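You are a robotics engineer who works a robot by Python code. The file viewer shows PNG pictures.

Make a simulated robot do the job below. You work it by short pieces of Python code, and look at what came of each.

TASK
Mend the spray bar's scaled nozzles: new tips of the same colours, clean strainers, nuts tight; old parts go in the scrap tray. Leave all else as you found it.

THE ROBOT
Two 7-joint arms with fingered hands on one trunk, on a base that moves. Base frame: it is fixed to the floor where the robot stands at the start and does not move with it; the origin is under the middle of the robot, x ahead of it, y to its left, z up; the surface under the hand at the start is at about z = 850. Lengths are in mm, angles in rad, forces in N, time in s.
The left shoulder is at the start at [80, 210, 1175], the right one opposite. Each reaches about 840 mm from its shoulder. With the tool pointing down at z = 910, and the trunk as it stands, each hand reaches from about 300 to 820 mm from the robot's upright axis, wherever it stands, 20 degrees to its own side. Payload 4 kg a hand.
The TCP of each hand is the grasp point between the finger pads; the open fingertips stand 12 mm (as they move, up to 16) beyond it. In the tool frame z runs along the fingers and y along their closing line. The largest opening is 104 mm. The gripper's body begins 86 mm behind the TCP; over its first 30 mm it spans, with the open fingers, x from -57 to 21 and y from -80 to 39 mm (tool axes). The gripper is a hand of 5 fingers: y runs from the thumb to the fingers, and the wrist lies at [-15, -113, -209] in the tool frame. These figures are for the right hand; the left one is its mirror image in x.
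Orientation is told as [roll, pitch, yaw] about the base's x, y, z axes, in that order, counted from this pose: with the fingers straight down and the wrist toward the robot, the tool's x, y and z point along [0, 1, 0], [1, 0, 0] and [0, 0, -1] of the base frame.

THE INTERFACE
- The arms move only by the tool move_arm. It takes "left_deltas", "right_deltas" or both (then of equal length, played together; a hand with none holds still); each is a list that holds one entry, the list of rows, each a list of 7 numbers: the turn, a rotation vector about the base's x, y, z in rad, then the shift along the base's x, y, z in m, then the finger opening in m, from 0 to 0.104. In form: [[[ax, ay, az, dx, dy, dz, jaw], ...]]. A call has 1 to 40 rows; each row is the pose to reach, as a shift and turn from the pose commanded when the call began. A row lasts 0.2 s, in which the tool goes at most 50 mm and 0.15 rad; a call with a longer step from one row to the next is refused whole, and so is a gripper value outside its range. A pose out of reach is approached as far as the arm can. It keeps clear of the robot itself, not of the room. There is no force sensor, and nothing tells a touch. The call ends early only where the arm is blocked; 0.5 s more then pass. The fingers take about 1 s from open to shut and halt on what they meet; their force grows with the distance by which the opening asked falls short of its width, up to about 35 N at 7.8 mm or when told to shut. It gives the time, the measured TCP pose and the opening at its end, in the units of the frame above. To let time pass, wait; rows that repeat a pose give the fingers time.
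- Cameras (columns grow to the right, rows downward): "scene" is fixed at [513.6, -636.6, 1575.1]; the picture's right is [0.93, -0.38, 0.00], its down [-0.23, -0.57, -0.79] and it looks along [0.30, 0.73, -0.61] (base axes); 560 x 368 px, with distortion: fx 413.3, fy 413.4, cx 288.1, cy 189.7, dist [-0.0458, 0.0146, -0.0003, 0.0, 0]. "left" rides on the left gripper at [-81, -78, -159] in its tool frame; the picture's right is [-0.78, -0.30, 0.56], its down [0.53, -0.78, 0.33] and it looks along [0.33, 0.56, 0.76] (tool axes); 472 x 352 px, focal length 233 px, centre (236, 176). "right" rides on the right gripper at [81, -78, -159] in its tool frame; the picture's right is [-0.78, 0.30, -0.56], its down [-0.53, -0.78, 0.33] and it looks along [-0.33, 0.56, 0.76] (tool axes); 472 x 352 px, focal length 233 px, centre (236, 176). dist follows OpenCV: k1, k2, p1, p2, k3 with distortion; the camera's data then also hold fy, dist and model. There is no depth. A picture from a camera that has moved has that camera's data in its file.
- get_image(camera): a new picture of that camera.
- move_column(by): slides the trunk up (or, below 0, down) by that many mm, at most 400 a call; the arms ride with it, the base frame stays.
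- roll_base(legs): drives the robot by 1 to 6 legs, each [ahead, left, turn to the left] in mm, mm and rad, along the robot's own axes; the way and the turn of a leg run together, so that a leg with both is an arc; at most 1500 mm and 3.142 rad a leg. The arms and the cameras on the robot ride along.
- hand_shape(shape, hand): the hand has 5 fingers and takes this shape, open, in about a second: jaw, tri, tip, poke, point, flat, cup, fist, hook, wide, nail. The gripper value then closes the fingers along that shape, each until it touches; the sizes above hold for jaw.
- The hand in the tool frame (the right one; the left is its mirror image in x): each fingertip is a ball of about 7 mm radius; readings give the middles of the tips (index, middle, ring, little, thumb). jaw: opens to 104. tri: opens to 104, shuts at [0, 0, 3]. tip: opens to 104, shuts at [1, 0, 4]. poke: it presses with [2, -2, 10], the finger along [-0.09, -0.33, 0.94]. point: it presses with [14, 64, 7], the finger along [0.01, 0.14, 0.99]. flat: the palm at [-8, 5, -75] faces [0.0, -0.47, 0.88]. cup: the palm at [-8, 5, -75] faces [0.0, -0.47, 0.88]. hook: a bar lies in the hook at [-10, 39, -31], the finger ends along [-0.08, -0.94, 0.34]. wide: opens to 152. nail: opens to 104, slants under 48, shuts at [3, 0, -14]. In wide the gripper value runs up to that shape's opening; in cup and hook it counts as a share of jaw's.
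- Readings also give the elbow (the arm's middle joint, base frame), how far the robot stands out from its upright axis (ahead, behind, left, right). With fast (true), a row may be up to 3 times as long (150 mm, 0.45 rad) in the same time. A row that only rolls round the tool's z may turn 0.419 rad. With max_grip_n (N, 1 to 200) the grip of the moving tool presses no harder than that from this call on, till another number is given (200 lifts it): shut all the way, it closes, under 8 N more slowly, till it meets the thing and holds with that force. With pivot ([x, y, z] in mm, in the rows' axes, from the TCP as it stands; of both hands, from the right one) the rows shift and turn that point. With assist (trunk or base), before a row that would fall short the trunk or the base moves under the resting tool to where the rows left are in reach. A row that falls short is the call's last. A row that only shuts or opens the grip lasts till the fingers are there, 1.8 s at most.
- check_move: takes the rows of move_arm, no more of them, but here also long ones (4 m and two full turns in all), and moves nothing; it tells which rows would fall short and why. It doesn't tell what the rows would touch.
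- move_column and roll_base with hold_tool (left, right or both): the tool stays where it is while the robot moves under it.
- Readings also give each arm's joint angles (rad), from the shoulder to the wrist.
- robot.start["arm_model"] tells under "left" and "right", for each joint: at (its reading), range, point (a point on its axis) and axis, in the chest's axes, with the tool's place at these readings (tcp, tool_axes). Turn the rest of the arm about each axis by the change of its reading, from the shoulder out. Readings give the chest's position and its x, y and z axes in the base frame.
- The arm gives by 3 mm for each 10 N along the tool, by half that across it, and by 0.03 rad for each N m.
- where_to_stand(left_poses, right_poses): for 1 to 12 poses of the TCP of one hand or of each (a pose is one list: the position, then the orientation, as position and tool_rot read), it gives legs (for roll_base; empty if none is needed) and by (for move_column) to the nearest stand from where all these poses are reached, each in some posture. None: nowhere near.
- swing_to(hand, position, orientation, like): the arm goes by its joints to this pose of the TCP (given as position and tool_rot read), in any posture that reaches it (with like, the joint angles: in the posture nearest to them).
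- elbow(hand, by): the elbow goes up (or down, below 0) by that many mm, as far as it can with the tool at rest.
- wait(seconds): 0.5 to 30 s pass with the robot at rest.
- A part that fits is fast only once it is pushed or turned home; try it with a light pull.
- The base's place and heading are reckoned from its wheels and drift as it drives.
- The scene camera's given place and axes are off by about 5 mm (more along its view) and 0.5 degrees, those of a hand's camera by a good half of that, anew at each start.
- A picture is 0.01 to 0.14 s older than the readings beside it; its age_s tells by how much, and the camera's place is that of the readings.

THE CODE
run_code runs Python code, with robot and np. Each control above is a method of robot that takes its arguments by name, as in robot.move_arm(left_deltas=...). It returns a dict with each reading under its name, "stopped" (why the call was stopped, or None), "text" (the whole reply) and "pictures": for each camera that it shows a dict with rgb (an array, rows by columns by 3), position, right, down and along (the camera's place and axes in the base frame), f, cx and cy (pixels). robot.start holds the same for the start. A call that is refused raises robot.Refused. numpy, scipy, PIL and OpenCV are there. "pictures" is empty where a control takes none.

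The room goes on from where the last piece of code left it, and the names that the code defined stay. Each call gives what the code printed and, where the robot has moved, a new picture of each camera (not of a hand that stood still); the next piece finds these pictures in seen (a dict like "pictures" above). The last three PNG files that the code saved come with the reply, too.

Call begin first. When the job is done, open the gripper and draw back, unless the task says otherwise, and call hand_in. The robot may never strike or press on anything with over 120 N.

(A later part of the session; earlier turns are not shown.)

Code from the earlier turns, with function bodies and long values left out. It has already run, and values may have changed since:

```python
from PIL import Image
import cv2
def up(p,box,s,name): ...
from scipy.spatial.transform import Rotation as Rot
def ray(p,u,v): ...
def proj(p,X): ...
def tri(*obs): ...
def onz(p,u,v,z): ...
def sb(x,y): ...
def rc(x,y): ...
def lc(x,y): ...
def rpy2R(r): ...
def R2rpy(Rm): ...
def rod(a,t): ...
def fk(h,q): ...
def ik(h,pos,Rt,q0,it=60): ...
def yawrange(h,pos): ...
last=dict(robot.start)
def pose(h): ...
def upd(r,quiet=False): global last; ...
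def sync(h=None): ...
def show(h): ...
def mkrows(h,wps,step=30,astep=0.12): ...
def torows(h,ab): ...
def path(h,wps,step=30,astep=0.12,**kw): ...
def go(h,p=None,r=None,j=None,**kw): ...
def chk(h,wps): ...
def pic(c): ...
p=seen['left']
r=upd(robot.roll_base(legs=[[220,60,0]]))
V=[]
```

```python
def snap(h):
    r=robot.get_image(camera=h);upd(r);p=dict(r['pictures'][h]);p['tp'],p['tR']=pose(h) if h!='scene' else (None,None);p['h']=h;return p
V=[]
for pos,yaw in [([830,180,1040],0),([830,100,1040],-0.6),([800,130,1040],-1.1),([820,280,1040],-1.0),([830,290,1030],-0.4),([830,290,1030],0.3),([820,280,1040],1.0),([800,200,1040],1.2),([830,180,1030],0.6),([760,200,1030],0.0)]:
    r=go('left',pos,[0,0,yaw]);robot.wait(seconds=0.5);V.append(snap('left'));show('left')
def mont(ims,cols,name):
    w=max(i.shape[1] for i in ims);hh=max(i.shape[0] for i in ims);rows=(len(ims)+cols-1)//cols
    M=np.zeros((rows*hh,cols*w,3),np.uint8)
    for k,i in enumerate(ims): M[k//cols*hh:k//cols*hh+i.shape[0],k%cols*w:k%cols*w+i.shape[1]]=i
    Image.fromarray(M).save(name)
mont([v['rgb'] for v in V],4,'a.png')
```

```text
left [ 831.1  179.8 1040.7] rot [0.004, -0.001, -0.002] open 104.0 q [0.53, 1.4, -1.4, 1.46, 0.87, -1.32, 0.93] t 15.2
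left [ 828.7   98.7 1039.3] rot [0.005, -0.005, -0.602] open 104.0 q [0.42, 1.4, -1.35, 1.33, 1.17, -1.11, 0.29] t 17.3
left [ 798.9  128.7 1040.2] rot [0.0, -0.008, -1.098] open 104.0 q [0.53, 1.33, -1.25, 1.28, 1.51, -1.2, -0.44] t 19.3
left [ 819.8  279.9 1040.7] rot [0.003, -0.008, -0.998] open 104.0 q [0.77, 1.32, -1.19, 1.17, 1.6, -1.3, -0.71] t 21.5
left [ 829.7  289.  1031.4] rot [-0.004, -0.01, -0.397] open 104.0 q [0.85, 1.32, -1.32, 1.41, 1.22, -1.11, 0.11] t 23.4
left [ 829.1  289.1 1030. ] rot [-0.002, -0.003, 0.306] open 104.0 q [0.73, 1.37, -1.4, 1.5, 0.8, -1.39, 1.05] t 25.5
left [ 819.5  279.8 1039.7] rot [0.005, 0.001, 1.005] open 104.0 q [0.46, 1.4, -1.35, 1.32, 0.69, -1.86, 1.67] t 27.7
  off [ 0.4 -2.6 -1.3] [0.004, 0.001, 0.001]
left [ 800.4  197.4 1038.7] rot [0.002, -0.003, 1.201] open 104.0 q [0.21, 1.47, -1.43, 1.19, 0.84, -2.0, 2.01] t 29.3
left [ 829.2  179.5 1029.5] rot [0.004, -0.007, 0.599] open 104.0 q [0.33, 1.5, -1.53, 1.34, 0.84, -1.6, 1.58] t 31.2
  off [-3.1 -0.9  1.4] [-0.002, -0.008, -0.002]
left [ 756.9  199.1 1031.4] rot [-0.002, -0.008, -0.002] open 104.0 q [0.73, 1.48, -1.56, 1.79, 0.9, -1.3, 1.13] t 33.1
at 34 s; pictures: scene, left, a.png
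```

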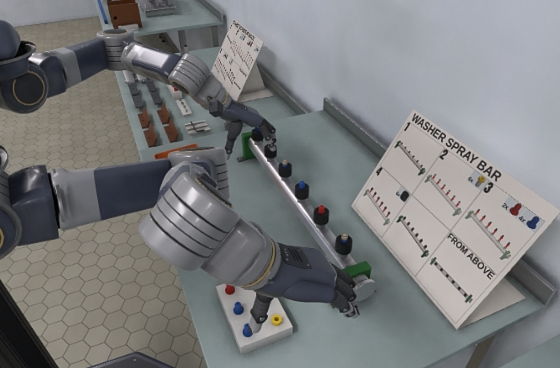

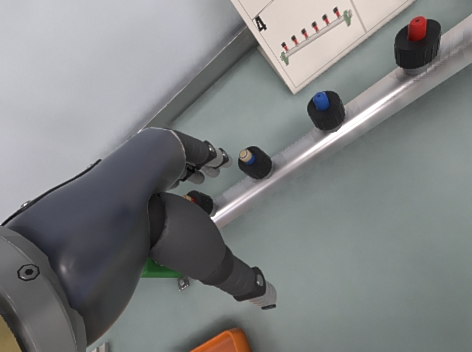

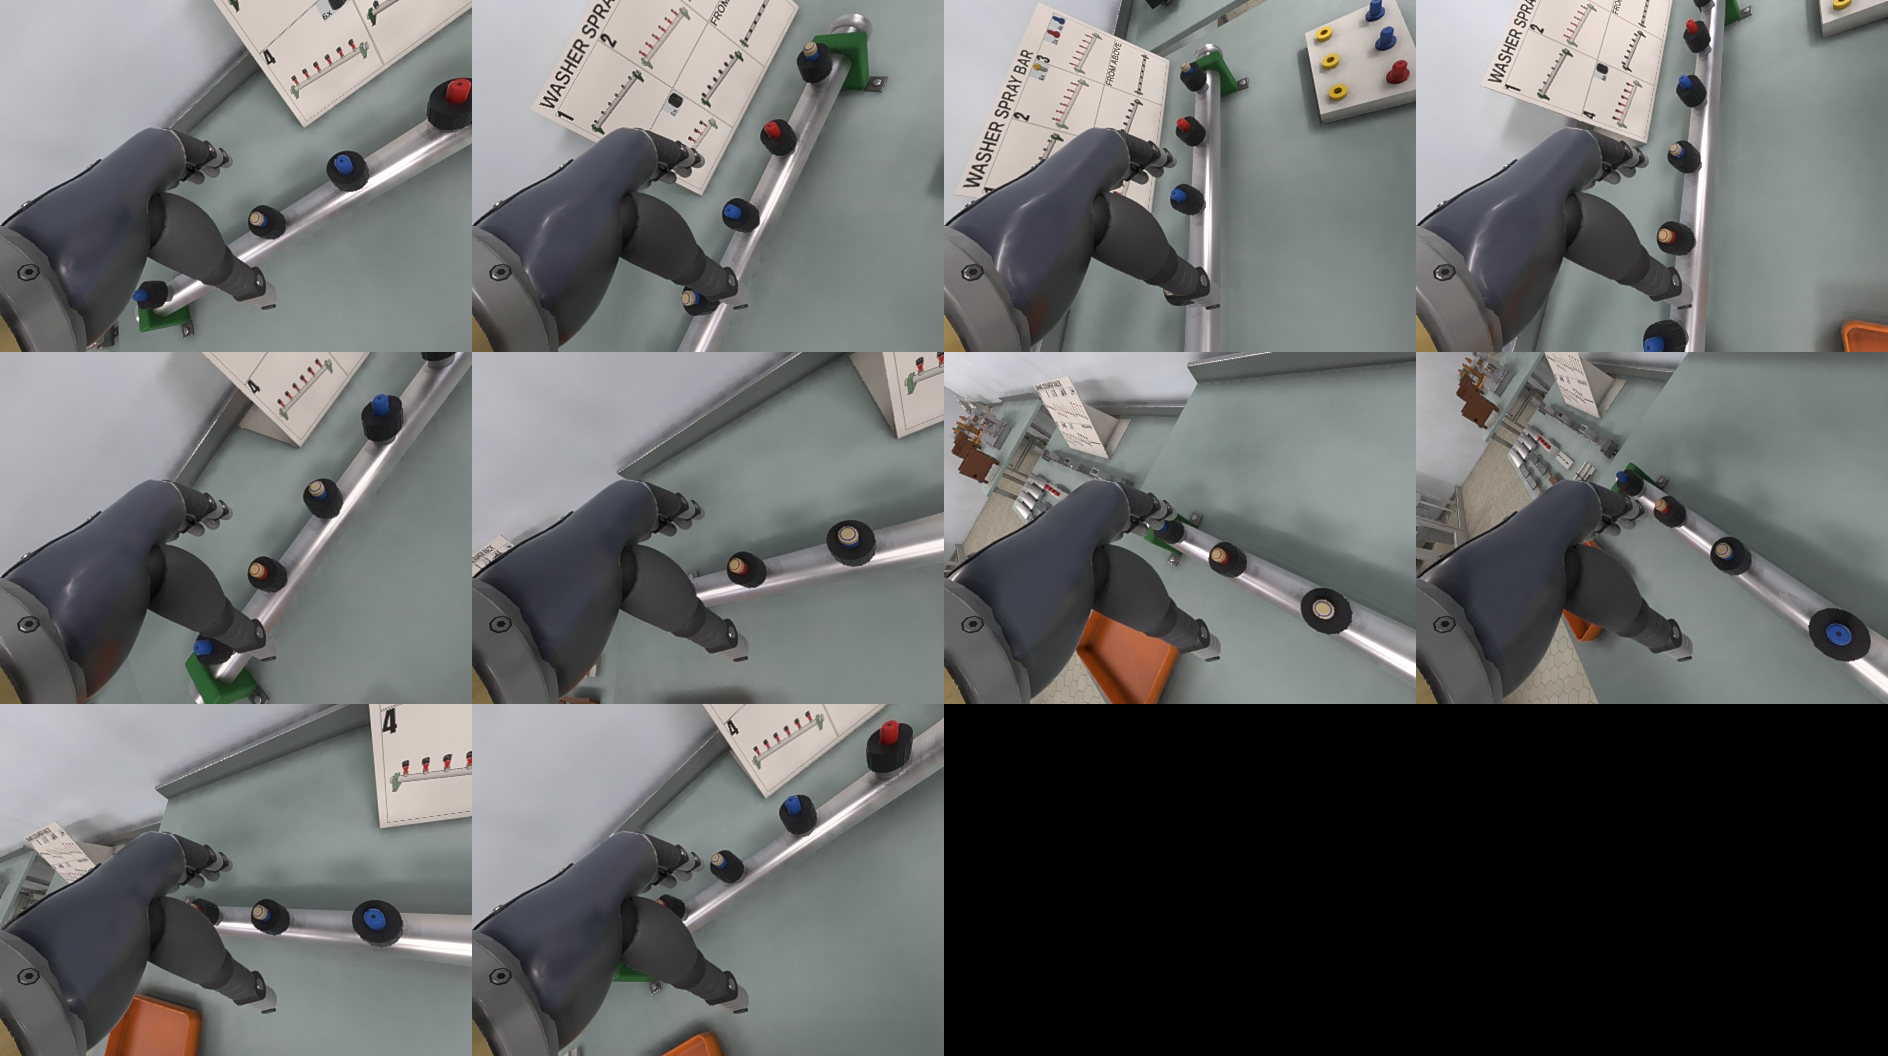

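```python
def projN(p,X):
    d=np.asarray(X,float)-np.array(p['position'])
    z=d@np.array(p['along']); x=d@np.array(p['right'])/z; y=d@np.array(p['down'])/z
    if p.get('dist') is not None:
        k1,k2,p1,p2,k3=p['dist']; r2=x*x+y*y; s=1+k1*r2+k2*r2*r2+k3*r2**3
        x,y=x*s+2*p1*x*y+p2*(r2+2*x*x), y*s+p1*(r2+2*y*y)+2*p2*x*y
    return np.stack([p['cx']+p['f']*x,p['cy']+p.get('fy',p['f'])*y],-1)
def rect(p,c,half=12,res=0.1):
    # top view: image up=+x, image right=-y
    n=int(half/res);g=np.arange(-n,n+1)*res
    X=np.stack([c[0]-g[:,None]+0*g[None,:],c[1]-g[None,:]+0*g[:,None],np.full((2*n+1,2*n+1),c[2])],-1)
    uv=projN(p,X).astype(np.float32)
    return cv2.remap(p['rgb'],uv[...,0],uv[...,1],cv2.INTER_CUBIC)
N={1:[828,380,988],2:[832.5,281,988],3:[836.5,182,988],4:[840.5,83,988],5:[844,-16,988],6:[848,-115,988]}
N={k:np.array(v,float) for k,v in N.items()}
mont([rect(v,N[k],15,0.17) for k in N for v in V],10,'a.png')
for v in V[:3]:
    print(v['tR'].T@(v['position']-v['tp']),v['tR'].T@v['along'],v['tR'].T@v['right'])
```

```text
[ -81.23  -78.38 -157.1 ] [0.33 0.56 0.76] [-0.77 -0.3   0.56]
[ -82.09  -77.29 -160.  ] [0.34 0.55 0.76] [-0.78 -0.29  0.56]
[ -81.17  -77.41 -160.62] [0.34 0.55 0.76] [-0.77 -0.3   0.56]
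at 34 s; pictures: a.png
```

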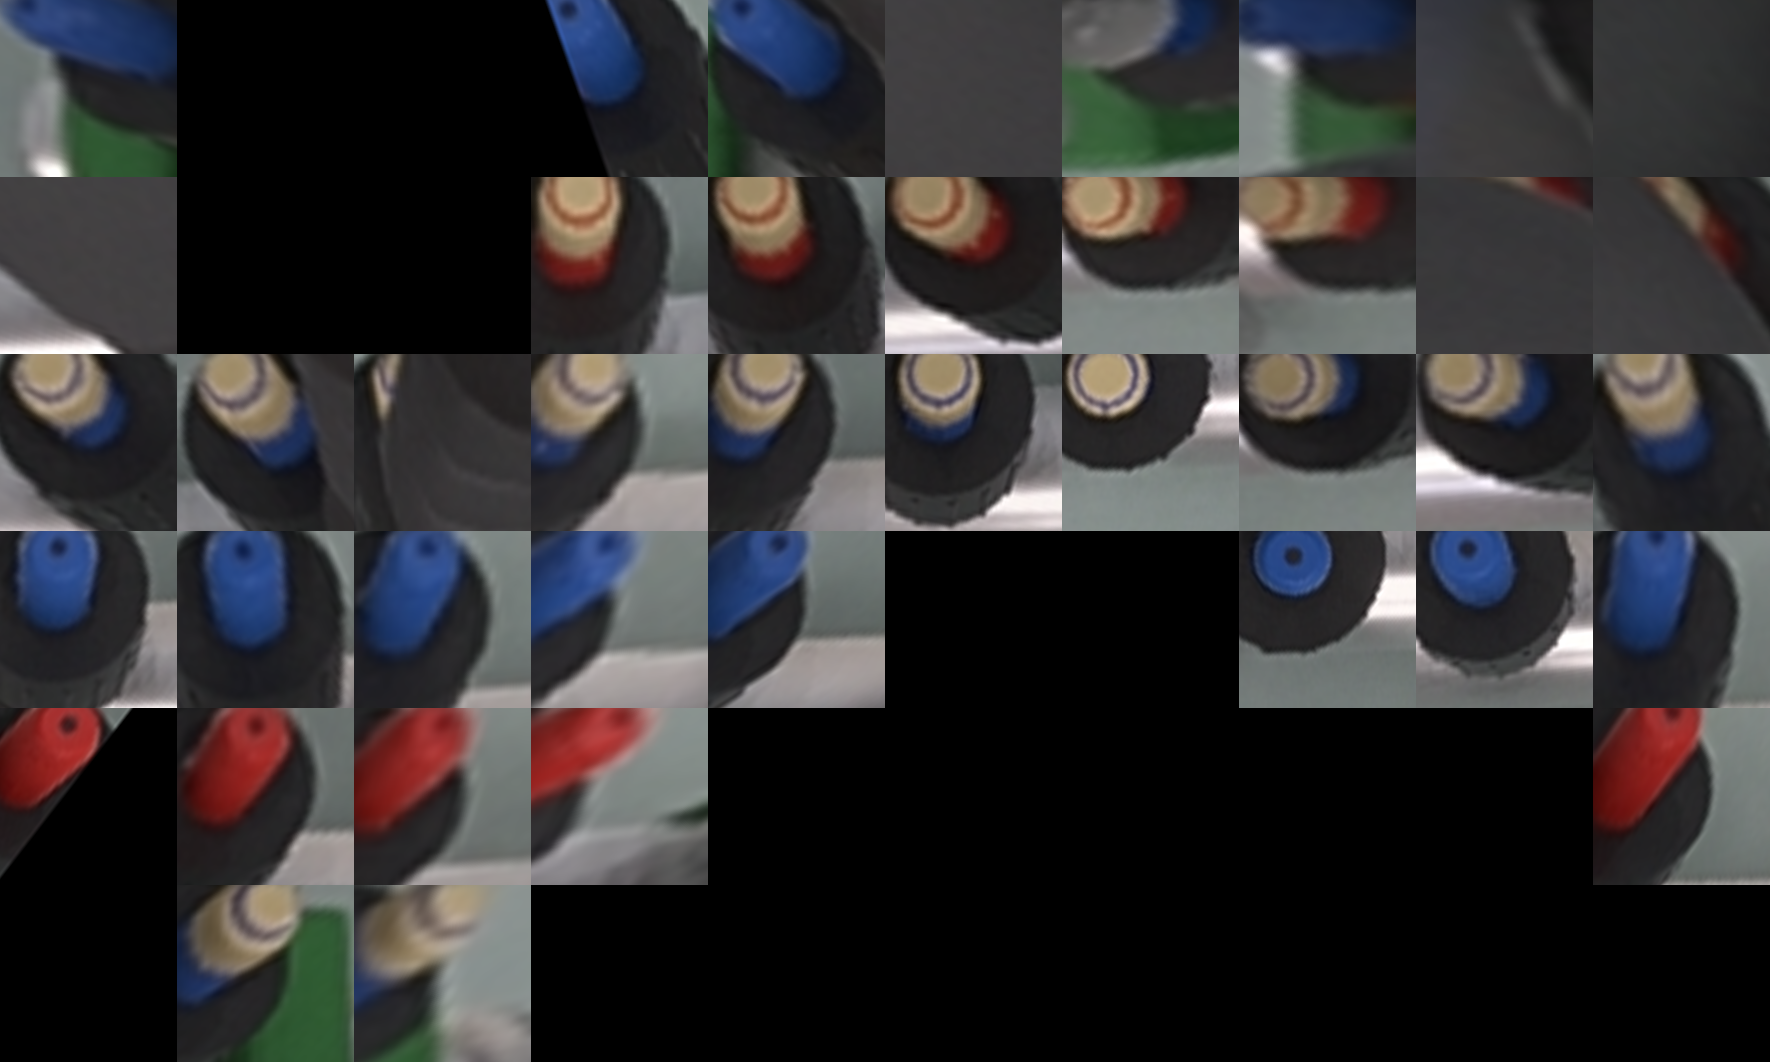

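```python
from scipy.optimize import least_squares
r=robot.get_image(camera='left');print(r.keys())
def findc(p,c,kind,search=5,res=0.1):
    im=rect(p,c,search+7,res).astype(np.float32);g=im.mean(2) if kind=='dot' else im[...,1]
    if kind=='dot': g=im.max(2)
    n=int((3.5 if kind=='dot' else 6.3)/res);a=np.arange(-n,n+1)*res;rr=np.hypot(a[:,None],a[None,:])
    T=(1/(1+np.exp(-(rr-1.5)/.35)) if kind=='dot' else 1-np.exp(-((rr-5.0)/.7)**2)).astype(np.float32)
    mask=(rr<=n*res).astype(np.float32)
    m=cv2.matchTemplate(g,T,cv2.TM_CCOEFF_NORMED,mask=mask);m=np.nan_to_num(m,nan=-1,posinf=-1,neginf=-1)
    i,j=np.unravel_index(m.argmax(),m.shape);h0=(m.shape[0]-1)/2
    X=np.array([c[0]-(i-h0)*res,c[1]-(j-h0)*res,c[2]])
    return proj(p,X),m.max(),X
vis={1:[3,4],2:[3,4,5,6,7],3:[0,1,3,4,5,6,7,8,9],4:[0,1,2,3,4,7,8,9],5:[0,1,2,9],6:[1,2]}
obs=[]
for k in N:
    for i in vis[k]:
        uv,s,X=findc(V[i],N[k]+[11.5,5,0],'ring' if k in(2,3,6) else 'dot')
        print(k,i,uv,round(s,2),X)
        if s>.55: obs.append((k,i,uv))
def corr(p,x):
    A=np.array([p['right'],p['down'],p['along']]).T
    q=dict(p);q['position']=np.array(p['position'])+A@x[:3];B=A@Rot.from_rotvec(x[3:6]).as_matrix()
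    q['right'],q['down'],q['along']=B.T;return q
def res(x):
    o=[proj(corr(V[i],x[:6]),x[6+3*(k-1):9+3*(k-1)])-uv for k,i,uv in obs]
    return np.r_[np.ravel(o),x[:3]/3*.5,x[3:6]/.006*.5]
s=least_squares(res,np.r_[np.zeros(6),np.ravel([N[k]+[11,5,0] for k in N])],loss='soft_l1')
print(s.x[:3],s.x[3:6]*1000);print(s.x[6:].reshape(-1,3));print(np.c_[[(k,i) for k,i,_ in obs],s.fun[:-6].reshape(-1,2)])
```

```text
dict_keys(['stopped', 'text', 'taken', 'pictures'])
1 3 [231.85 346.94] 0.85 [841.5 388.3 988. ]
1 4 [196.42 295.31] 0.92 [841.8 389.3 988. ]
2 3 [246.23 234.63] 0.68 [845.  287.7 988. ]
2 4 [254.28 216.93] 0.7 [845.2 288.1 988. ]
2 5 [262.13 212.09] 0.71 [844.5 288.5 988. ]
2 6 [272.22 201.58] 0.68 [844.1 290.  988. ]
2 7 [242.33 150.59] 0.48 [844.3 290.8 988. ]
3 0 [254.28 217.4 ] 0.63 [848.9 188.5 988. ]
3 1 [213.   297.79] 0.75 [848.  187.6 988. ]
3 3 [257.05 147.36] 0.65 [849.  186.6 988. ]
3 4 [314.74 134.1 ] 0.67 [849.2 187.4 988. ]
3 5 [375.07 181.5 ] 0.85 [848.2 187.8 988. ]
3 6 [378.39 256.39] 0.9 [847.9 189.6 988. ]
3 7 [305.6  196.87] 0.78 [847.6 189.8 988. ]
3 8 [257.47 206.94] 0.63 [848.7 189.6 988. ]
3 9 [242.7  153.49] 0.77 [850.5 188.8 988. ]
4 0 [341.06 160.6 ] 0.99 [852.7  88.1 988. ]
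4 1 [255.89 209.54] 0.99 [852.2  86.8 988. ]
4 2 [229.59 192.91] 0.86 [852.8  85.5 988. ]
4 3 [265.22  77.54] 0.86 [853.8  84.5 988. ]
4 4 [378.9   45.93] 0.95 [853.4  86.  988. ]
4 7 [422.34 281.52] 0.99 [851.3  88.8 988. ]
4 8 [372.96 212.04] 0.99 [852.5  89.2 988. ]
4 9 [318.19  95.46] 0.9 [854.8  87.3 988. ]
5 0 [459.13  83.75] 0.99 [856.2 -12.6 988. ]
5 1 [297.07 125.54] 0.94 [856.  -14.4 988. ]
5 2 [234.78 120.33] 0.83 [856.9 -17.1 988. ]
5 9 [416.88  20.35] 0.95 [858.4 -14.5 988. ]
6 1 [336.46  45.71] 0.62 [ 859.5 -115.4  988. ]
6 2 [239.4   64.93] 0.37 [ 859.6 -115.8  988. ]
[-0.41 -0.42 -0.72] [-5.35  3.52  2.99]
[[ 840.19  389.12  989.64]
 [ 843.57  288.48  988.59]
 [ 847.12  188.11  989.13]
 [ 850.97   87.75  989.51]
 [ 852.63  -11.27  992.07]
 [ 849.02 -102.34 1001.14]]
[[ 1.    3.    0.13  0.  ]
 [ 1.    4.   -0.13 -0.07]
 [ 2.    3.    0.44 -0.3 ]
 [ 2.    4.    0.13  0.13]
 [ 2.    5.   -0.57 -0.27]
 [ 2.    6.    0.14 -0.08]
 [ 3.    0.   -0.03  0.03]
 [ 3.    1.   -0.34 -0.34]
 [ 3.    3.    0.12 -0.3 ]
 [ 3.    4.    0.09 -0.04]
 [ 3.    5.   -1.3  -0.25]
 [ 3.    6.    0.3   0.24]
 [ 3.    7.   -0.04  0.02]
 [ 3.    8.    0.06  0.37]
 [ 3.    9.    0.29  0.49]
 [ 4.    0.    0.14 -0.47]
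 [ 4.    1.   -0.69 -0.06]
 [ 4.    2.   -0.08  0.42]
 [ 4.    3.    0.22 -0.27]
 [ 4.    4.   -0.01 -0.19]
 [ 4.    7.   -0.29 -0.54]
 [ 4.    8.    0.8   0.39]
 [ 4.    9.    0.14  0.66]
 [ 5.    0.    1.16 -0.46]
 [ 5.    1.   -0.8   0.38]
 [ 5.    2.   -0.16  0.47]
 [ 5.    9.   -0.18  0.57]
 [ 6.    1.    0.    0.  ]]
at 34 s; pictures: none, as the robot has not moved
```

```python
obs=[o for o in obs if o[0]!=6]
def line(x,k): return np.array([x[6]+(k-3)*x[10]*np.sin(x[9]),x[7]-(k-3)*x[10]*np.cos(x[9]),x[8]])
def res(x):
    o=[proj(corr(V[i],x[:6]),line(x,k)+[0,0,x[11]*(k in(2,3))])-uv for k,i,uv in obs]
    return np.r_[np.ravel(o),x[:3]/3*.5,x[3:6]/.006*.5]
s=least_squares(res,np.r_[np.zeros(6),847,188,989,.035,100,0],loss='soft_l1')
print(s.x[:3],s.x[3:6]*1000,s.x[6:],np.std(s.fun[:-6]))
CX={'left':s.x[:6].copy(),'right':np.zeros(6),'scene':np.zeros(6)}
N={k:line(s.x,k) for k in range(1,7)};print(N)
def C(p): return corr(p,CX[p['h']])
def view(p,c,half=35,size=600,circ=(),pts=(),gam=1.0,upright=True):
    # virtual camera looking at c, world z up
    p=C(p);o=p['position'];a=np.array(c,float)-o;D=np.linalg.norm(a);a/=D
    rt=np.cross(a,[0,0,1.]) if abs(a[2])<.985 else np.cross(a,[1,0,0.])
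    rt/=np.linalg.norm(rt);dn=np.cross(a,rt);f=size/2/half*D
    g=(np.arange(size)-size/2)/f
    X=o+100*(a+g[None,:,None]*rt+g[:,None,None]*dn)
    uv=projN(p,X).astype(np.float32)
    im=cv2.remap(p['rgb'],uv[...,0],uv[...,1],cv2.INTER_CUBIC)
    im=(255*(im/255.)**gam).astype(np.uint8).copy()
    vc=dict(position=o,right=rt,down=dn,along=a,f=f,cx=size/2,cy=size/2)
    for cc,rad in circ:
        t=np.linspace(0,2*np.pi,48,endpoint=False)
        for u in projN(vc,np.array(cc)+rad*np.c_[np.cos(t),np.sin(t),0*t]): cv2.circle(im,(int(round(u[0])),int(round(u[1]))),1,(0,255,0),-1)
    for q in pts:
        u=proj(vc,q);cv2.drawMarker(im,(int(round(u[0])),int(round(u[1]))),(255,0,255),cv2.MARKER_CROSS,12,1)
    view.vc=vc
    return im
def at(k,z): return np.array([N[k][0],N[k][1],z])
ims=[view(V[i],at(k,965),40,500,[(at(k,972),17),(at(k,948),17),(at(k,972),6.5)],[N[k]],.6) for k,i in[(4,4),(4,9),(4,7),(5,9),(3,6),(3,4)]]
mont(ims,3,'a.png')
go('left',[740,200,1080],[0,0,0])
for sh in('tri','tip','nail'):
    r=upd(robot.hand_shape(shape=sh,hand='left'));print(sh,r['left_opening'],r['left_fingertips'])
    for j in(60,34,20,12):
        r=go('left',j=j);print('  ',j,r['left_opening'],r['left_fingertips'])
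```

```text
[-0.71 -0.33 -0.7 ] [-4.87  4.22  2.5 ] [847.18 188.18 990.     0.04 100.4   -0.91] 0.43194114451081816
{1: array([839.99, 388.85, 990.  ]), 2: array([843.59, 288.52, 990.  ]), 3: array([847.18, 188.18, 990.  ]), 4: array([850.78,  87.84, 990.  ]), 5: array([854.37, -12.49, 990.  ]), 6: array([ 857.97, -112.83,  990.  ])}
  off [-1.7 -1.9  0.5] [-0.005, -0.007, 0.002]
tri 101.9 [[-8.4, 58.0, 2.6], [8.6, 58.9, 4.7], [25.4, -6.8, -52.5], [35.8, -8.2, -54.8], [0.0, -59.0, 1.8]]
   60 58.5 [[-9.4, 36.8, 4.6], [9.3, 36.5, 3.6], [24.8, -7.1, -55.9], [37.3, -8.2, -62.4], [0.3, -37.5, 2.9]]
   34 32.3 [[-8.2, 22.4, 4.3], [8.6, 22.1, 3.3], [24.6, -7.2, -56.5], [35.9, -8.4, -62.2], [0.3, -19.8, 2.0]]
   20 20.7 [[-8.1, 15.6, 2.6], [9.1, 15.4, 2.4], [24.6, -7.2, -56.5], [35.4, -7.7, -63.5], [-0.6, -12.9, 0.9]]
   12 10.3 [[-9.2, 13.4, 4.0], [9.2, 13.2, 4.4], [24.6, -7.2, -56.5], [35.4, -8.2, -62.3], [-0.8, -12.5, 1.6]]
tip 101.2 [[-0.8, 56.7, 2.9], [8.7, -3.8, -43.9], [24.6, -7.2, -56.5], [35.3, -7.1, -61.0], [-0.4, -57.9, 2.0]]
   60 58.5 [[0.3, 36.5, 4.2], [9.2, -3.7, -47.2], [24.6, -7.2, -56.5], [36.1, -7.7, -62.0], [0.3, -36.6, 3.1]]
   34 28.7 [[-0.9, 14.9, 2.2], [9.0, -4.0, -48.4], [24.6, -7.2, -56.5], [37.4, -7.8, -62.4], [-0.6, -18.3, 2.4]]
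   20 19.6 [[0.2, 17.5, 3.9], [8.8, -4.0, -46.6], [25.6, -7.5, -55.7], [37.1, -7.5, -60.5], [-0.5, -17.9, 3.4]]
   12 9.5 [[-1.5, 12.0, 3.7], [8.8, -4.0, -46.6], [25.6, -7.5, -55.7], [35.7, -8.0, -61.6], [-0.3, -13.9, 3.0]]
nail 91.6 [[-0.1, 57.5, 1.3], [8.8, -4.0, -46.6], [25.6, -7.5, -55.7], [35.7, -8.0, -61.6], [0.4, -59.5, 1.6]]
   60 59.7 [[0.0, 37.3, -4.7], [8.8, -4.0, -46.6], [25.6, -7.5, -55.7], [35.7, -8.0, -61.6], [0.2, -38.3, -6.4]]
   34 34.8 [[-2.0, 24.0, -14.5], [8.8, -4.0, -46.6], [25.0, -7.7, -55.8], [37.7, -7.4, -61.9], [-1.3, -24.4, -15.1]]
   20 19.0 [[-2.5, 17.6, -14.3], [8.4, -4.0, -48.1], [25.0, -7.7, -55.8], [35.7, -8.2, -61.9], [-3.0, -16.2, -14.8]]
   12 10.8 [[-2.8, 12.6, -13.2], [8.9, -4.1, -47.3], [25.0, -7.7, -55.8], [36.7, -8.0, -61.9], [-1.2, -12.8, -15.4]]
at 52 s; pictures: scene, left, a.png
```

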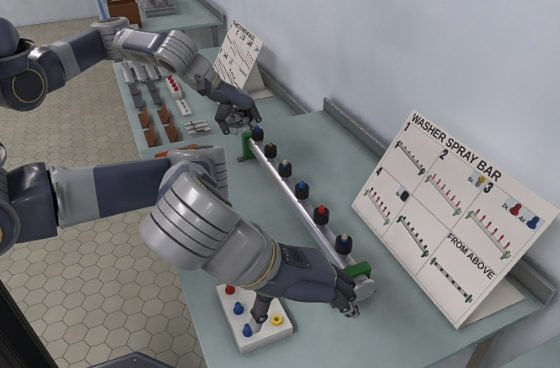

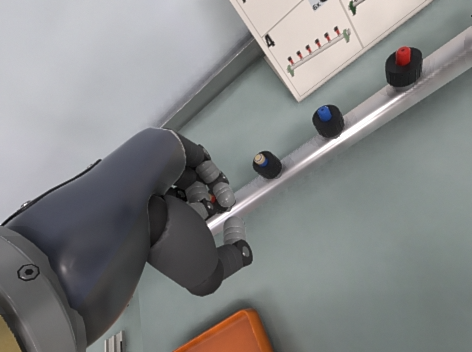

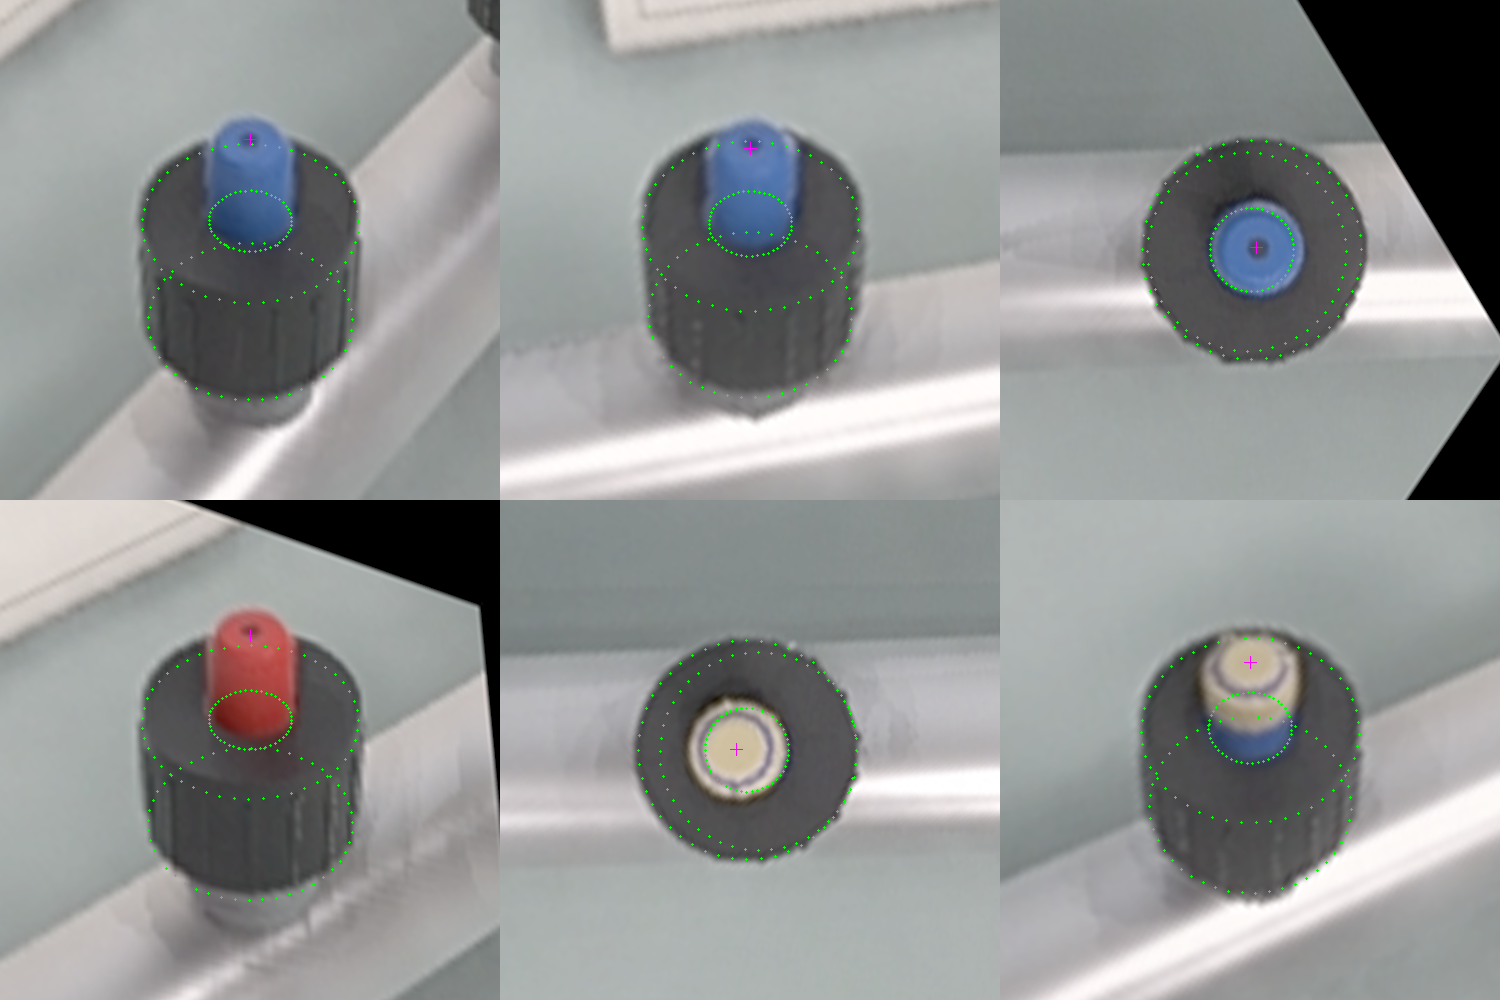

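```python
def wait(s=0.5): return upd(robot.wait(seconds=s))
CT={'left':None}
def snap(h):
    r=robot.get_image(camera=h);p=dict(r['pictures'][h]);p['h']=h
    if h!='scene': p['tp'],p['tR']=pose(h)
    p['lp'],p['lR']=pose('left')
    return p
upd(robot.hand_shape(shape='tri',hand='left'))
go('right',[640,-450,1130],[0,0,-0.3]);show('right');wait();show('right')
W=[]
for pos,yaw in [([700,-20,1000],-0.6),([680,-80,960],-0.9),([690,-130,960],-0.6),([640,-130,960],-1.3),([660,-110,960],-0.2)]:
    r=go('left',pos,[0,0,yaw]);show('left');wait();W.append(snap('left'));show('left')
mont([v['rgb'] for v in W],3,'a.png')
```

```text
off [-1.5 -1.6  1.4] [-0.003, -0.005, 0.003]
right [ 638.5 -451.6 1131.4] rot [-0.001, -0.006, -0.297] open 103.6 q [0.09, 1.58, 1.28, 1.69, -0.96, -1.75, -1.33] t 55.2
right [ 638.3 -451.5 1131.5] rot [-0.002, -0.007, -0.298] open 103.6 q [0.09, 1.58, 1.28, 1.69, -0.96, -1.75, -1.33] t 56.0
  off [-0.3 -2.8  0.8] [0.001, -0.007, -0.004]
left [ 699.7  -22.8 1000.8] rot [0.005, -0.005, -0.604] open 11.4 q [0.21, 1.42, -1.6, 1.64, 0.9, -1.13, 0.94] t 58.4
left [ 699.7  -24.2 1001.6] rot [0.002, -0.004, -0.603] open 11.4 q [0.21, 1.42, -1.6, 1.64, 0.9, -1.13, 0.95] t 58.9
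  off [-0.9 -3.   1.7] [0.001, -0.007, -0.003]
left [679.1 -83.  961.7] rot [0.006, -0.004, -0.903] open 11.4 q [0.08, 1.35, -1.65, 1.49, 0.96, -0.93, 0.67] t 60.7
left [680.7 -81.6 961.3] rot [0.006, -0.002, -0.903] open 11.4 q [0.08, 1.35, -1.65, 1.48, 0.96, -0.93, 0.66] t 61.2
  off [-1.3 -2.6  2. ] [0.002, -0.005, 0.0]
left [ 688.7 -132.6  962. ] rot [0.004, -0.003, -0.6] open 11.4 q [-0.16, 1.35, -1.61, 1.32, 0.81, -1.11, 1.04] t 62.3
left [ 688.2 -132.8  962.1] rot [0.004, -0.003, -0.599] open 11.4 q [-0.16, 1.35, -1.61, 1.32, 0.81, -1.11, 1.04] t 62.8
left [ 638.5 -131.3  961.1] rot [0.003, -0.005, -1.305] open 11.4 q [-0.03, 1.34, -1.61, 1.38, 1.25, -0.84, 0.16] t 64.3
left [ 638.6 -131.2  961. ] rot [0.001, -0.006, -1.301] open 11.4 q [-0.03, 1.34, -1.61, 1.37, 1.26, -0.84, 0.16] t 64.8
  off [-1.6 -2.   2.1] [0.005, -0.0, -0.002]
left [ 658.4 -112.   962.1] rot [0.005, 0.001, -0.202] open 11.4 q [-0.24, 1.32, -1.59, 1.4, 0.68, -1.45, 1.5] t 67.2
left [ 658.4 -112.2  962.1] rot [0.006, -0.001, -0.204] open 11.4 q [-0.24, 1.32, -1.59, 1.4, 0.68, -1.45, 1.5] t 67.7
at 68 s; pictures: scene, right, left, a.png
```

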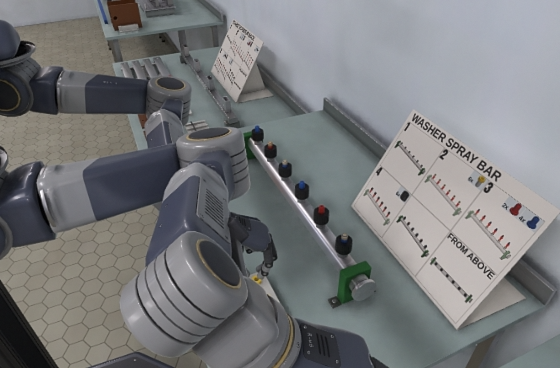

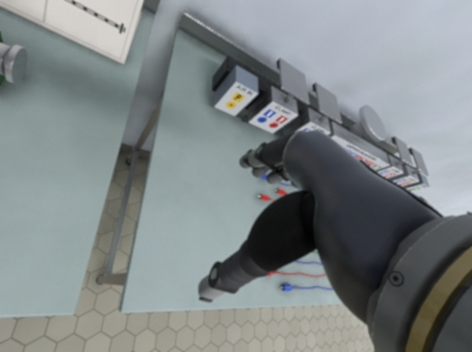

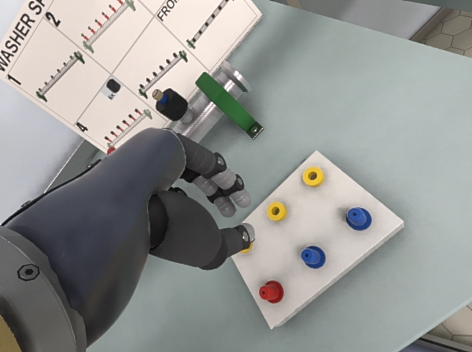

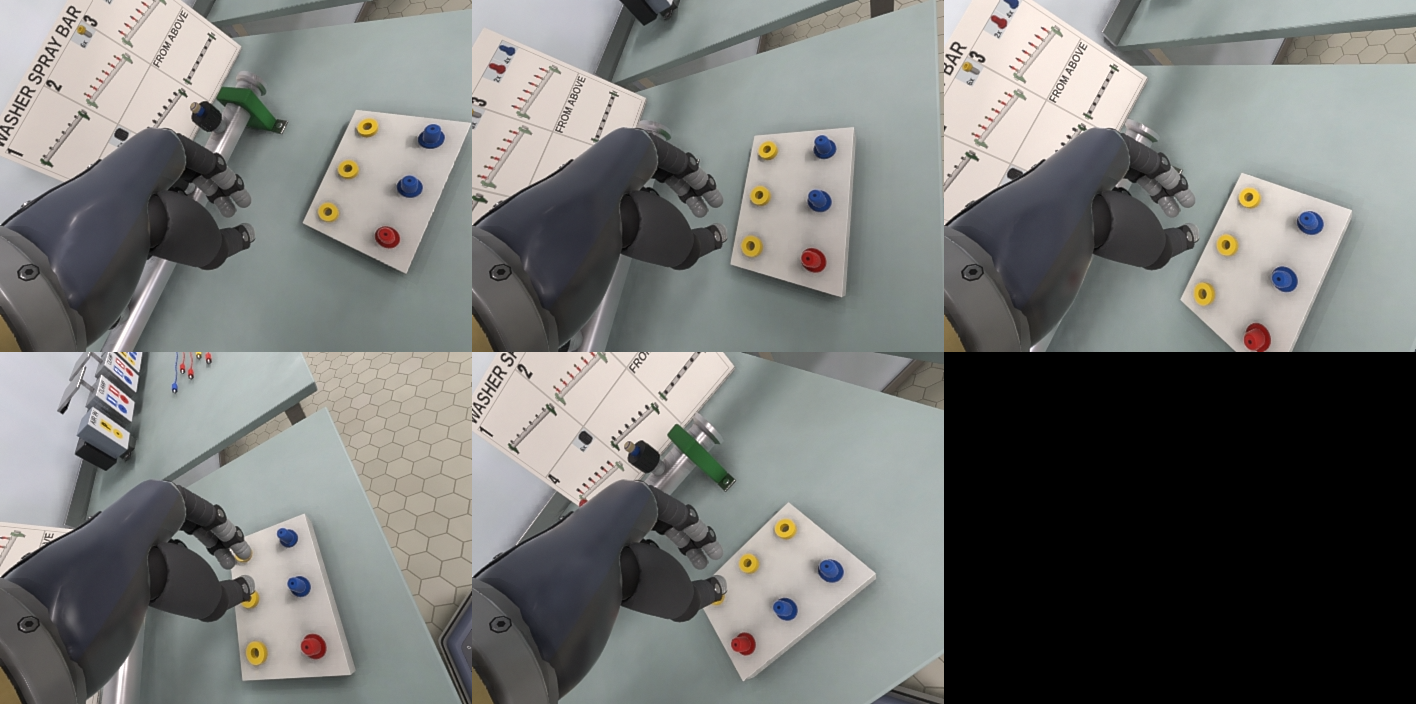

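```python
SP={'r':[621,-70,906],'b1':[624,-125,906],'b2':[626,-180,906],'s1':[681,-67,887],'s2':[683,-122,887],'s3':[685,-177,887]}
SP={k:np.array(v,float) for k,v in SP.items()}
def dots(k,c,views):
    o=[]
    for v in views:
        uv,sc,X=findc(C(v),c,'dot',search=6)
        o.append((C(v),*uv)) if sc>.8 else None
    return tri(*o)
for k in('r','b1','b2'):
    X,e=dots(k,SP[k],W);print(k,X,e);SP[k]=X
ims=[view(v,SP[k]-[0,0,8],25,350,[],[SP[k]],.8) for k in('r','b1','s1','s3') for v in W]
mont(ims,5,'a.png')
```

```text
r [615.16 -70.55 901.49] [0.59 0.66 0.91 0.82 0.86]
b1 [ 617.27 -126.03  901.04] [0.62 0.59 1.02 0.9  0.96]
b2 [ 619.32 -181.74  900.56] [0.62 0.72 1.11 0.87 0.95]
at 68 s; pictures: a.png
```

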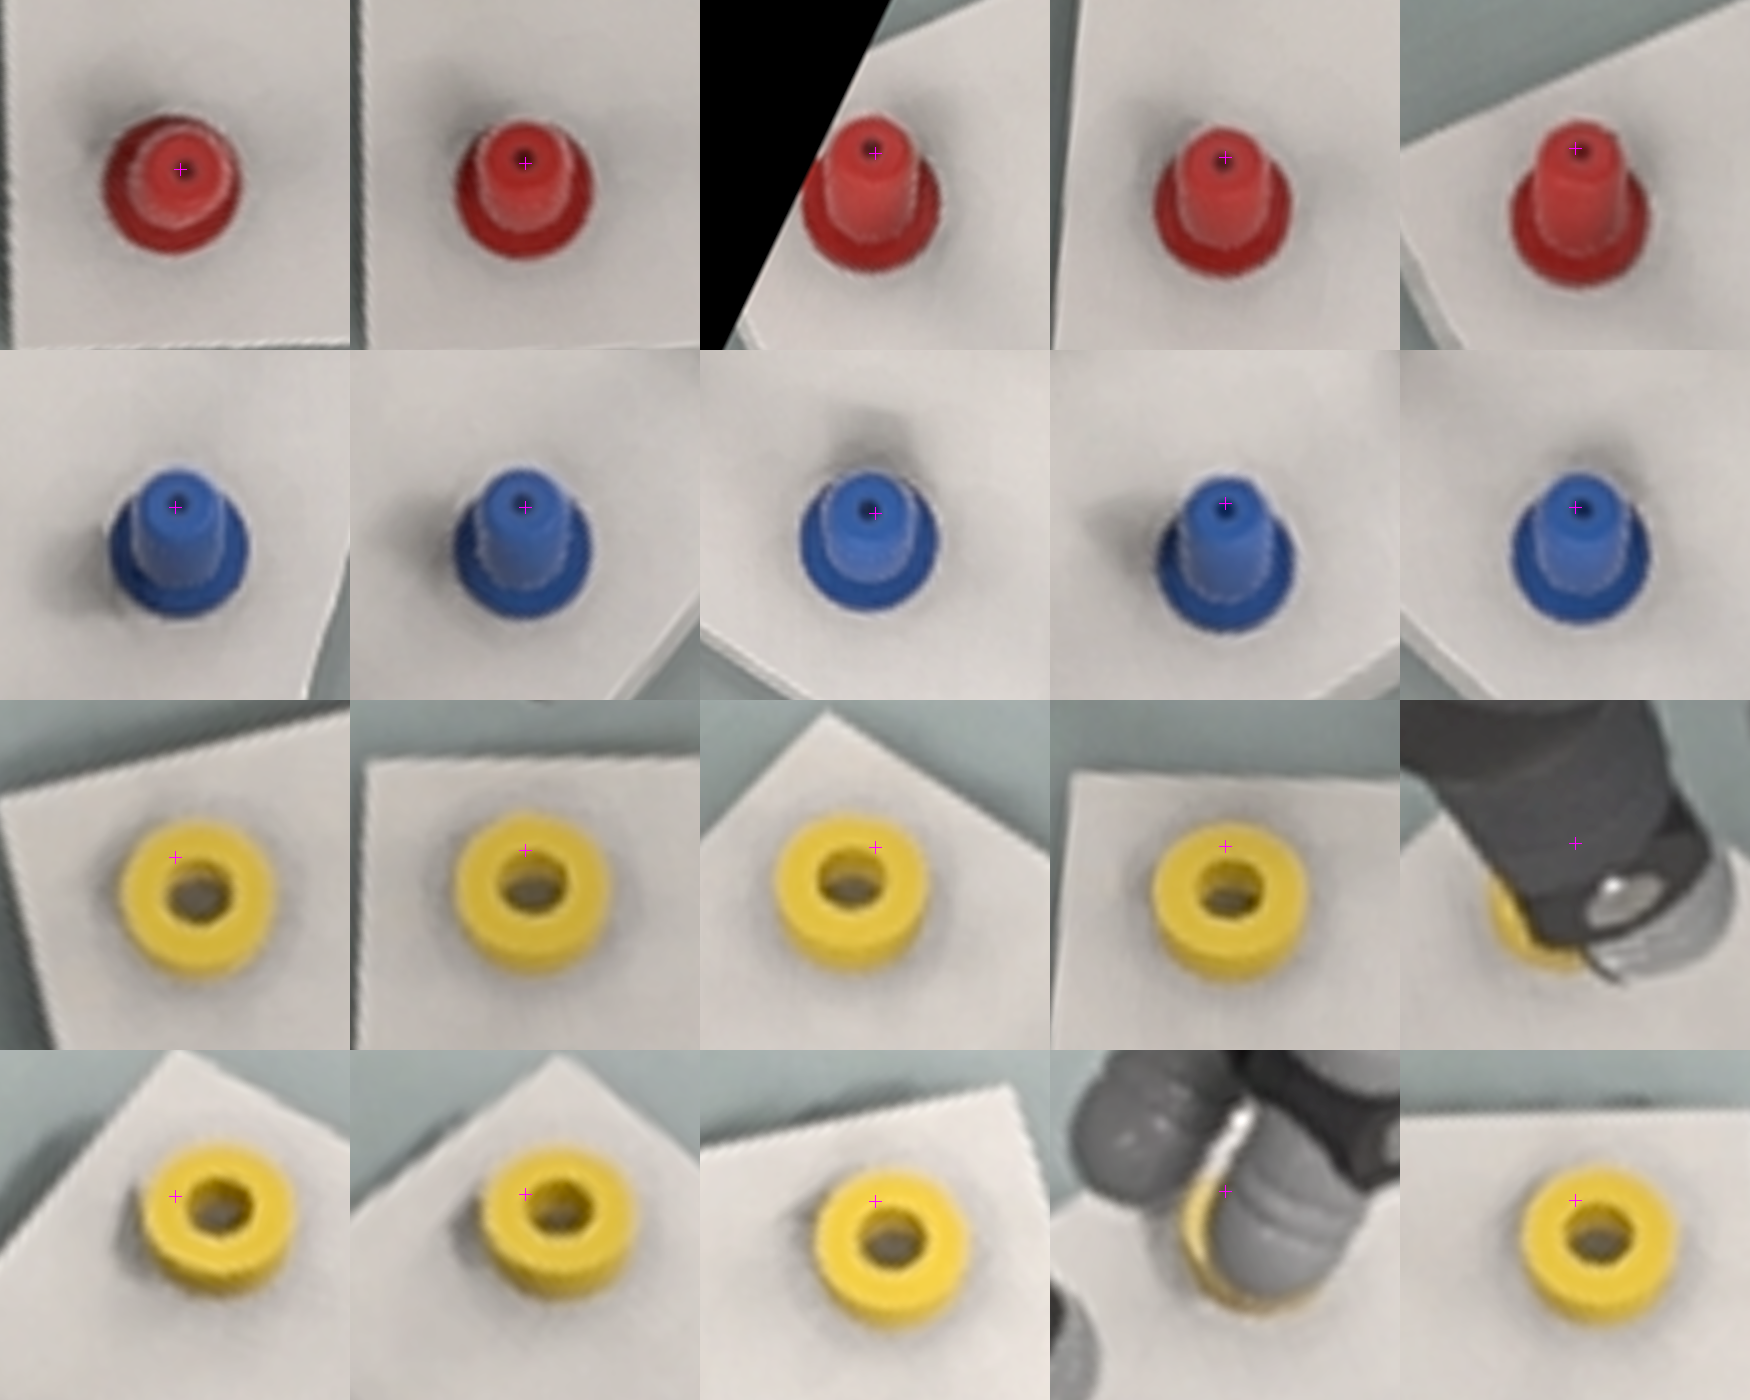

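```python
def findt(p,c,prof,rmax,search=5,res=0.1,ch=lambda im:im[...,1]):
    im=rect(p,c,search+rmax,res).astype(np.float32);g=np.ascontiguousarray(ch(im))
    n=int(rmax/res);a=np.arange(-n,n+1)*res;rr=np.hypot(a[:,None],a[None,:])
    T=prof(rr).astype(np.float32);mask=(rr<=n*res).astype(np.float32)
    m=cv2.matchTemplate(g,T,cv2.TM_CCOEFF_NORMED,mask=mask);m=np.nan_to_num(m,nan=-1,posinf=-1,neginf=-1)
    i,j=np.unravel_index(m.argmax(),m.shape);h0=(m.shape[0]-1)/2
    X=np.array([c[0]-(i-h0)*res,c[1]-(j-h0)*res,c[2]])
    return proj(p,X),m.max(),X
sig=lambda x:1/(1+np.exp(-x/.35))
hole=lambda rr:sig(rr-4.6)
for k,c,ii in(('s1',[676,-68,884],[0,1,2,3]),('s2',[678,-124,884],[0,1,2,4]),('s3',[680,-179,884],[0,1,2,4])):
    o=[]
    for i in ii:
        uv,sc,X=findt(C(W[i]),np.array(c,float),hole,8);o.append((C(W[i]),*uv))
    X,e=tri(*o);print(k,X,e);SP[k]=X
ims=[view(v,SP[k]-[0,0,8],22,400,[(SP[k],11),(SP[k]-[0,0,8],11)] if k[0]=='s' else [(SP[k]-[0,0,22],10),(SP[k]-[0,0,25],10)],[SP[k]],.8) for k in('b2','s1','s2') for v in W[:4]]
mont(ims,4,'a.png')
for v,uvs in ((W[0],[(356,110),(303,223),(406,272)]),(W[1],[(755-472,135),(731-472,264),(842-472,296)]),(W[2],[(1242-944,173),(1181-944,298)])):
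    print([onz(C(v),*uv,876) for uv in uvs])
```

```text
s1 [674.37 -68.51 888.16] [0.55 0.83 0.21 0.95]
s2 [ 677.43 -124.03  886.59] [0.47 0.7  1.02 0.97]
s3 [ 679.51 -179.4   886.42] [0.44 0.54 1.19 1.1 ]
[array([ 703.77, -203.08,  876.  ]), array([698.05, -44.05, 876.  ]), array([590.04, -49.04, 876.  ])]
[array([ 705.01, -203.78,  876.  ]), array([699.14, -43.07, 876.  ]), array([590.46, -47.57, 876.  ])]
[array([ 703.66, -201.29,  876.  ]), array([698.75, -43.74, 876.  ])]
at 68 s; pictures: a.png
```

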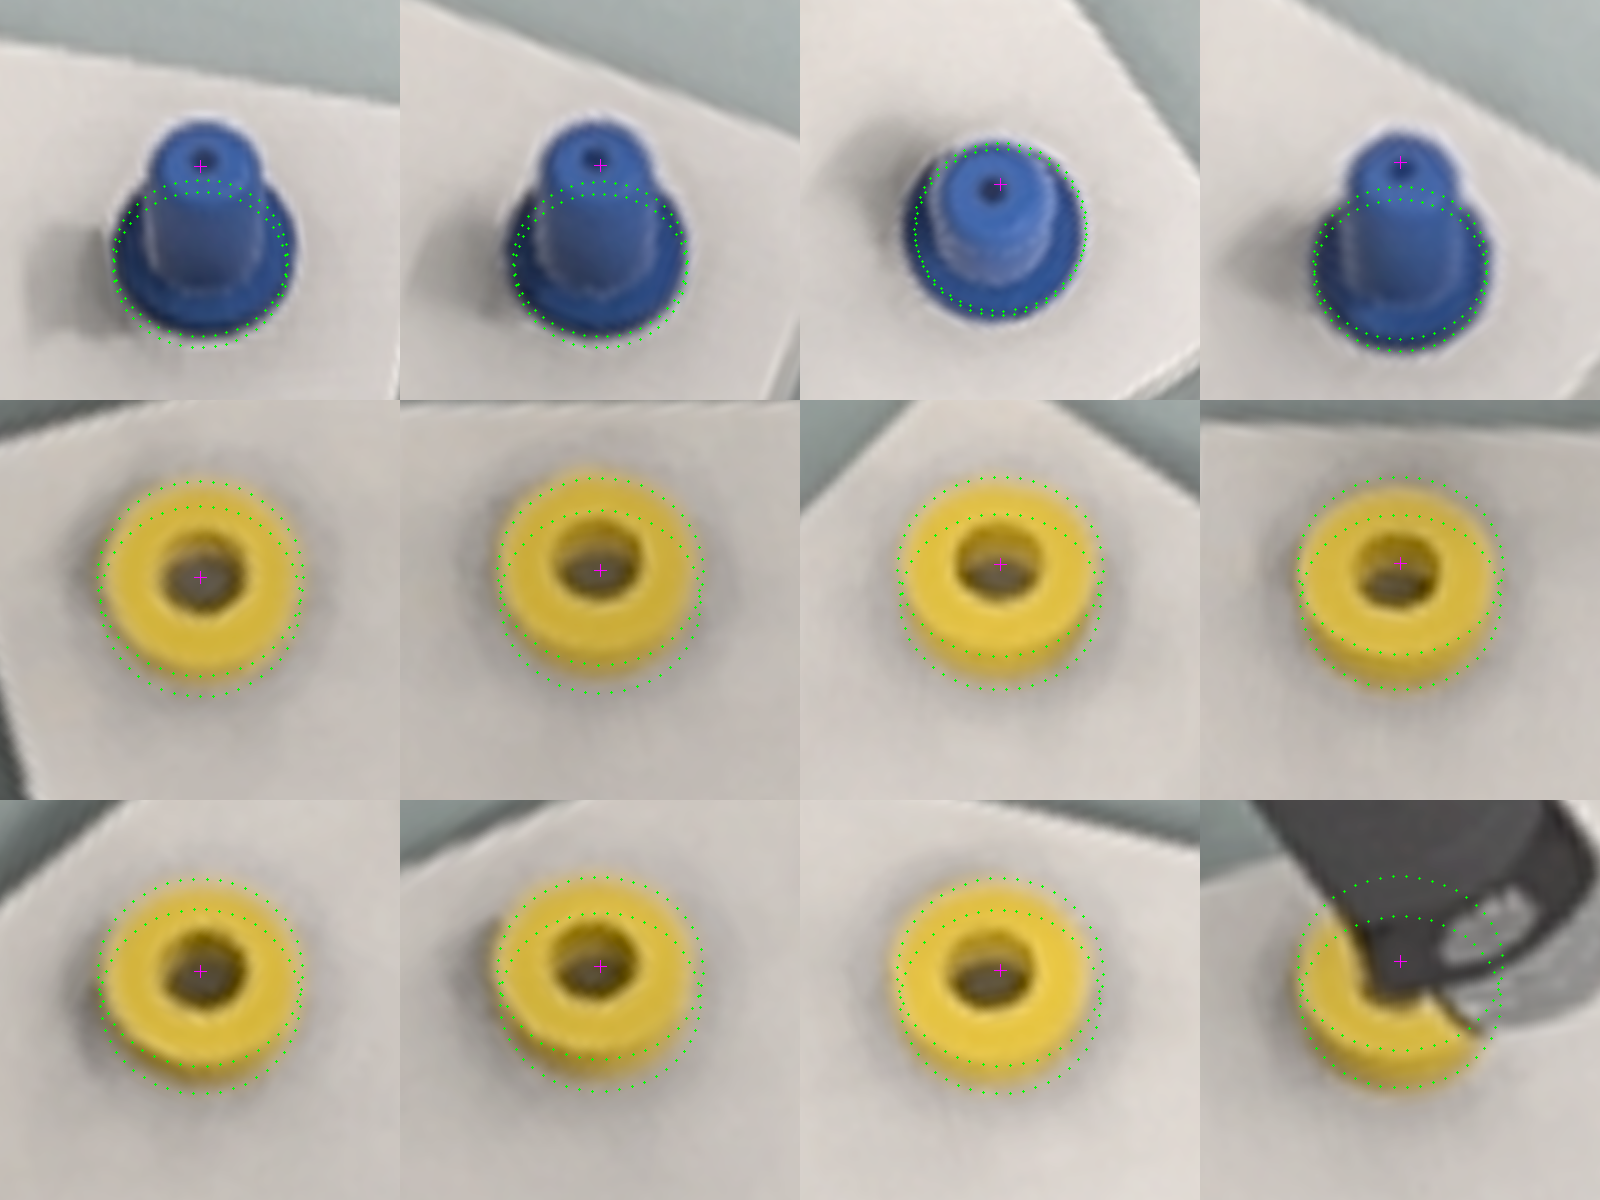

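```python
for v in W:
    print(v['tR'].T@(v['position']-v['tp']),np.round(v['tR'].T@v['along'],4).tolist(),np.round(v['tR'].T@v['right'],4).tolist())
go('left',[700,-40,1040],[0,0,-0.6],j=62)
go('left',at(3,1040),[0,0,-1.2]);wait();show('left')
go('left',at(3,1000),step=15);wait();show('left');a=snap('left')
go('left',at(3,965),step=12);wait();show('left');b=snap('left');print(last['left_fingertips'])
mont([view(v,at(3,965),50,700,[(at(3,974),17)],[N[3],v['tp']],.6) for v in(a,b)],2,'a.png')
```

```text
[ -80.77  -79.4  -158.08] [0.3347, 0.557, 0.7601] [-0.7748, -0.2965, 0.5583]
[ -81.98  -79.1  -160.05] [0.3336, 0.5581, 0.7597] [-0.7772, -0.2933, 0.5567]
[ -80.62  -79.18 -158.36] [0.3336, 0.5567, 0.7607] [-0.7761, -0.2959, 0.5569]
[ -81.19  -78.2  -158.45] [0.3329, 0.5563, 0.7614] [-0.7765, -0.2966, 0.5562]
[ -82.42  -78.07 -159.28] [0.334, 0.5543, 0.7624] [-0.7769, -0.2962, 0.5557]
  off [-1.5 -2.4 -1.5] [-0.002, 0.0, -0.004]
left [ 846.3  186.3 1041.1] rot [0.002, 0.001, -1.197] open 61.2 q [0.5, 1.39, -1.26, 0.95, 1.71, -1.26, -0.84] t 72.1
left [ 846.5  187.7 1000.1] rot [0.002, 0.001, -1.197] open 61.2 q [0.5, 1.32, -1.27, 0.94, 1.67, -1.22, -0.88] t 73.7
  off [-0.18 -2.38  2.6 ] [0.002, -0.001, 0.003]
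left [847.1 185.8 967.7] rot [0.002, 0.001, -1.197] open 61.2 q [0.49, 1.26, -1.3, 0.91, 1.66, -1.16, -0.92] t 75.9
[[-9.6, 36.7, 3.7], [8.8, 38.2, 3.4], [25.0, -7.4, -56.0], [35.4, -7.6, -60.9], [-0.1, -39.0, 3.6]]
at 76 s; pictures: scene, left, a.png
```

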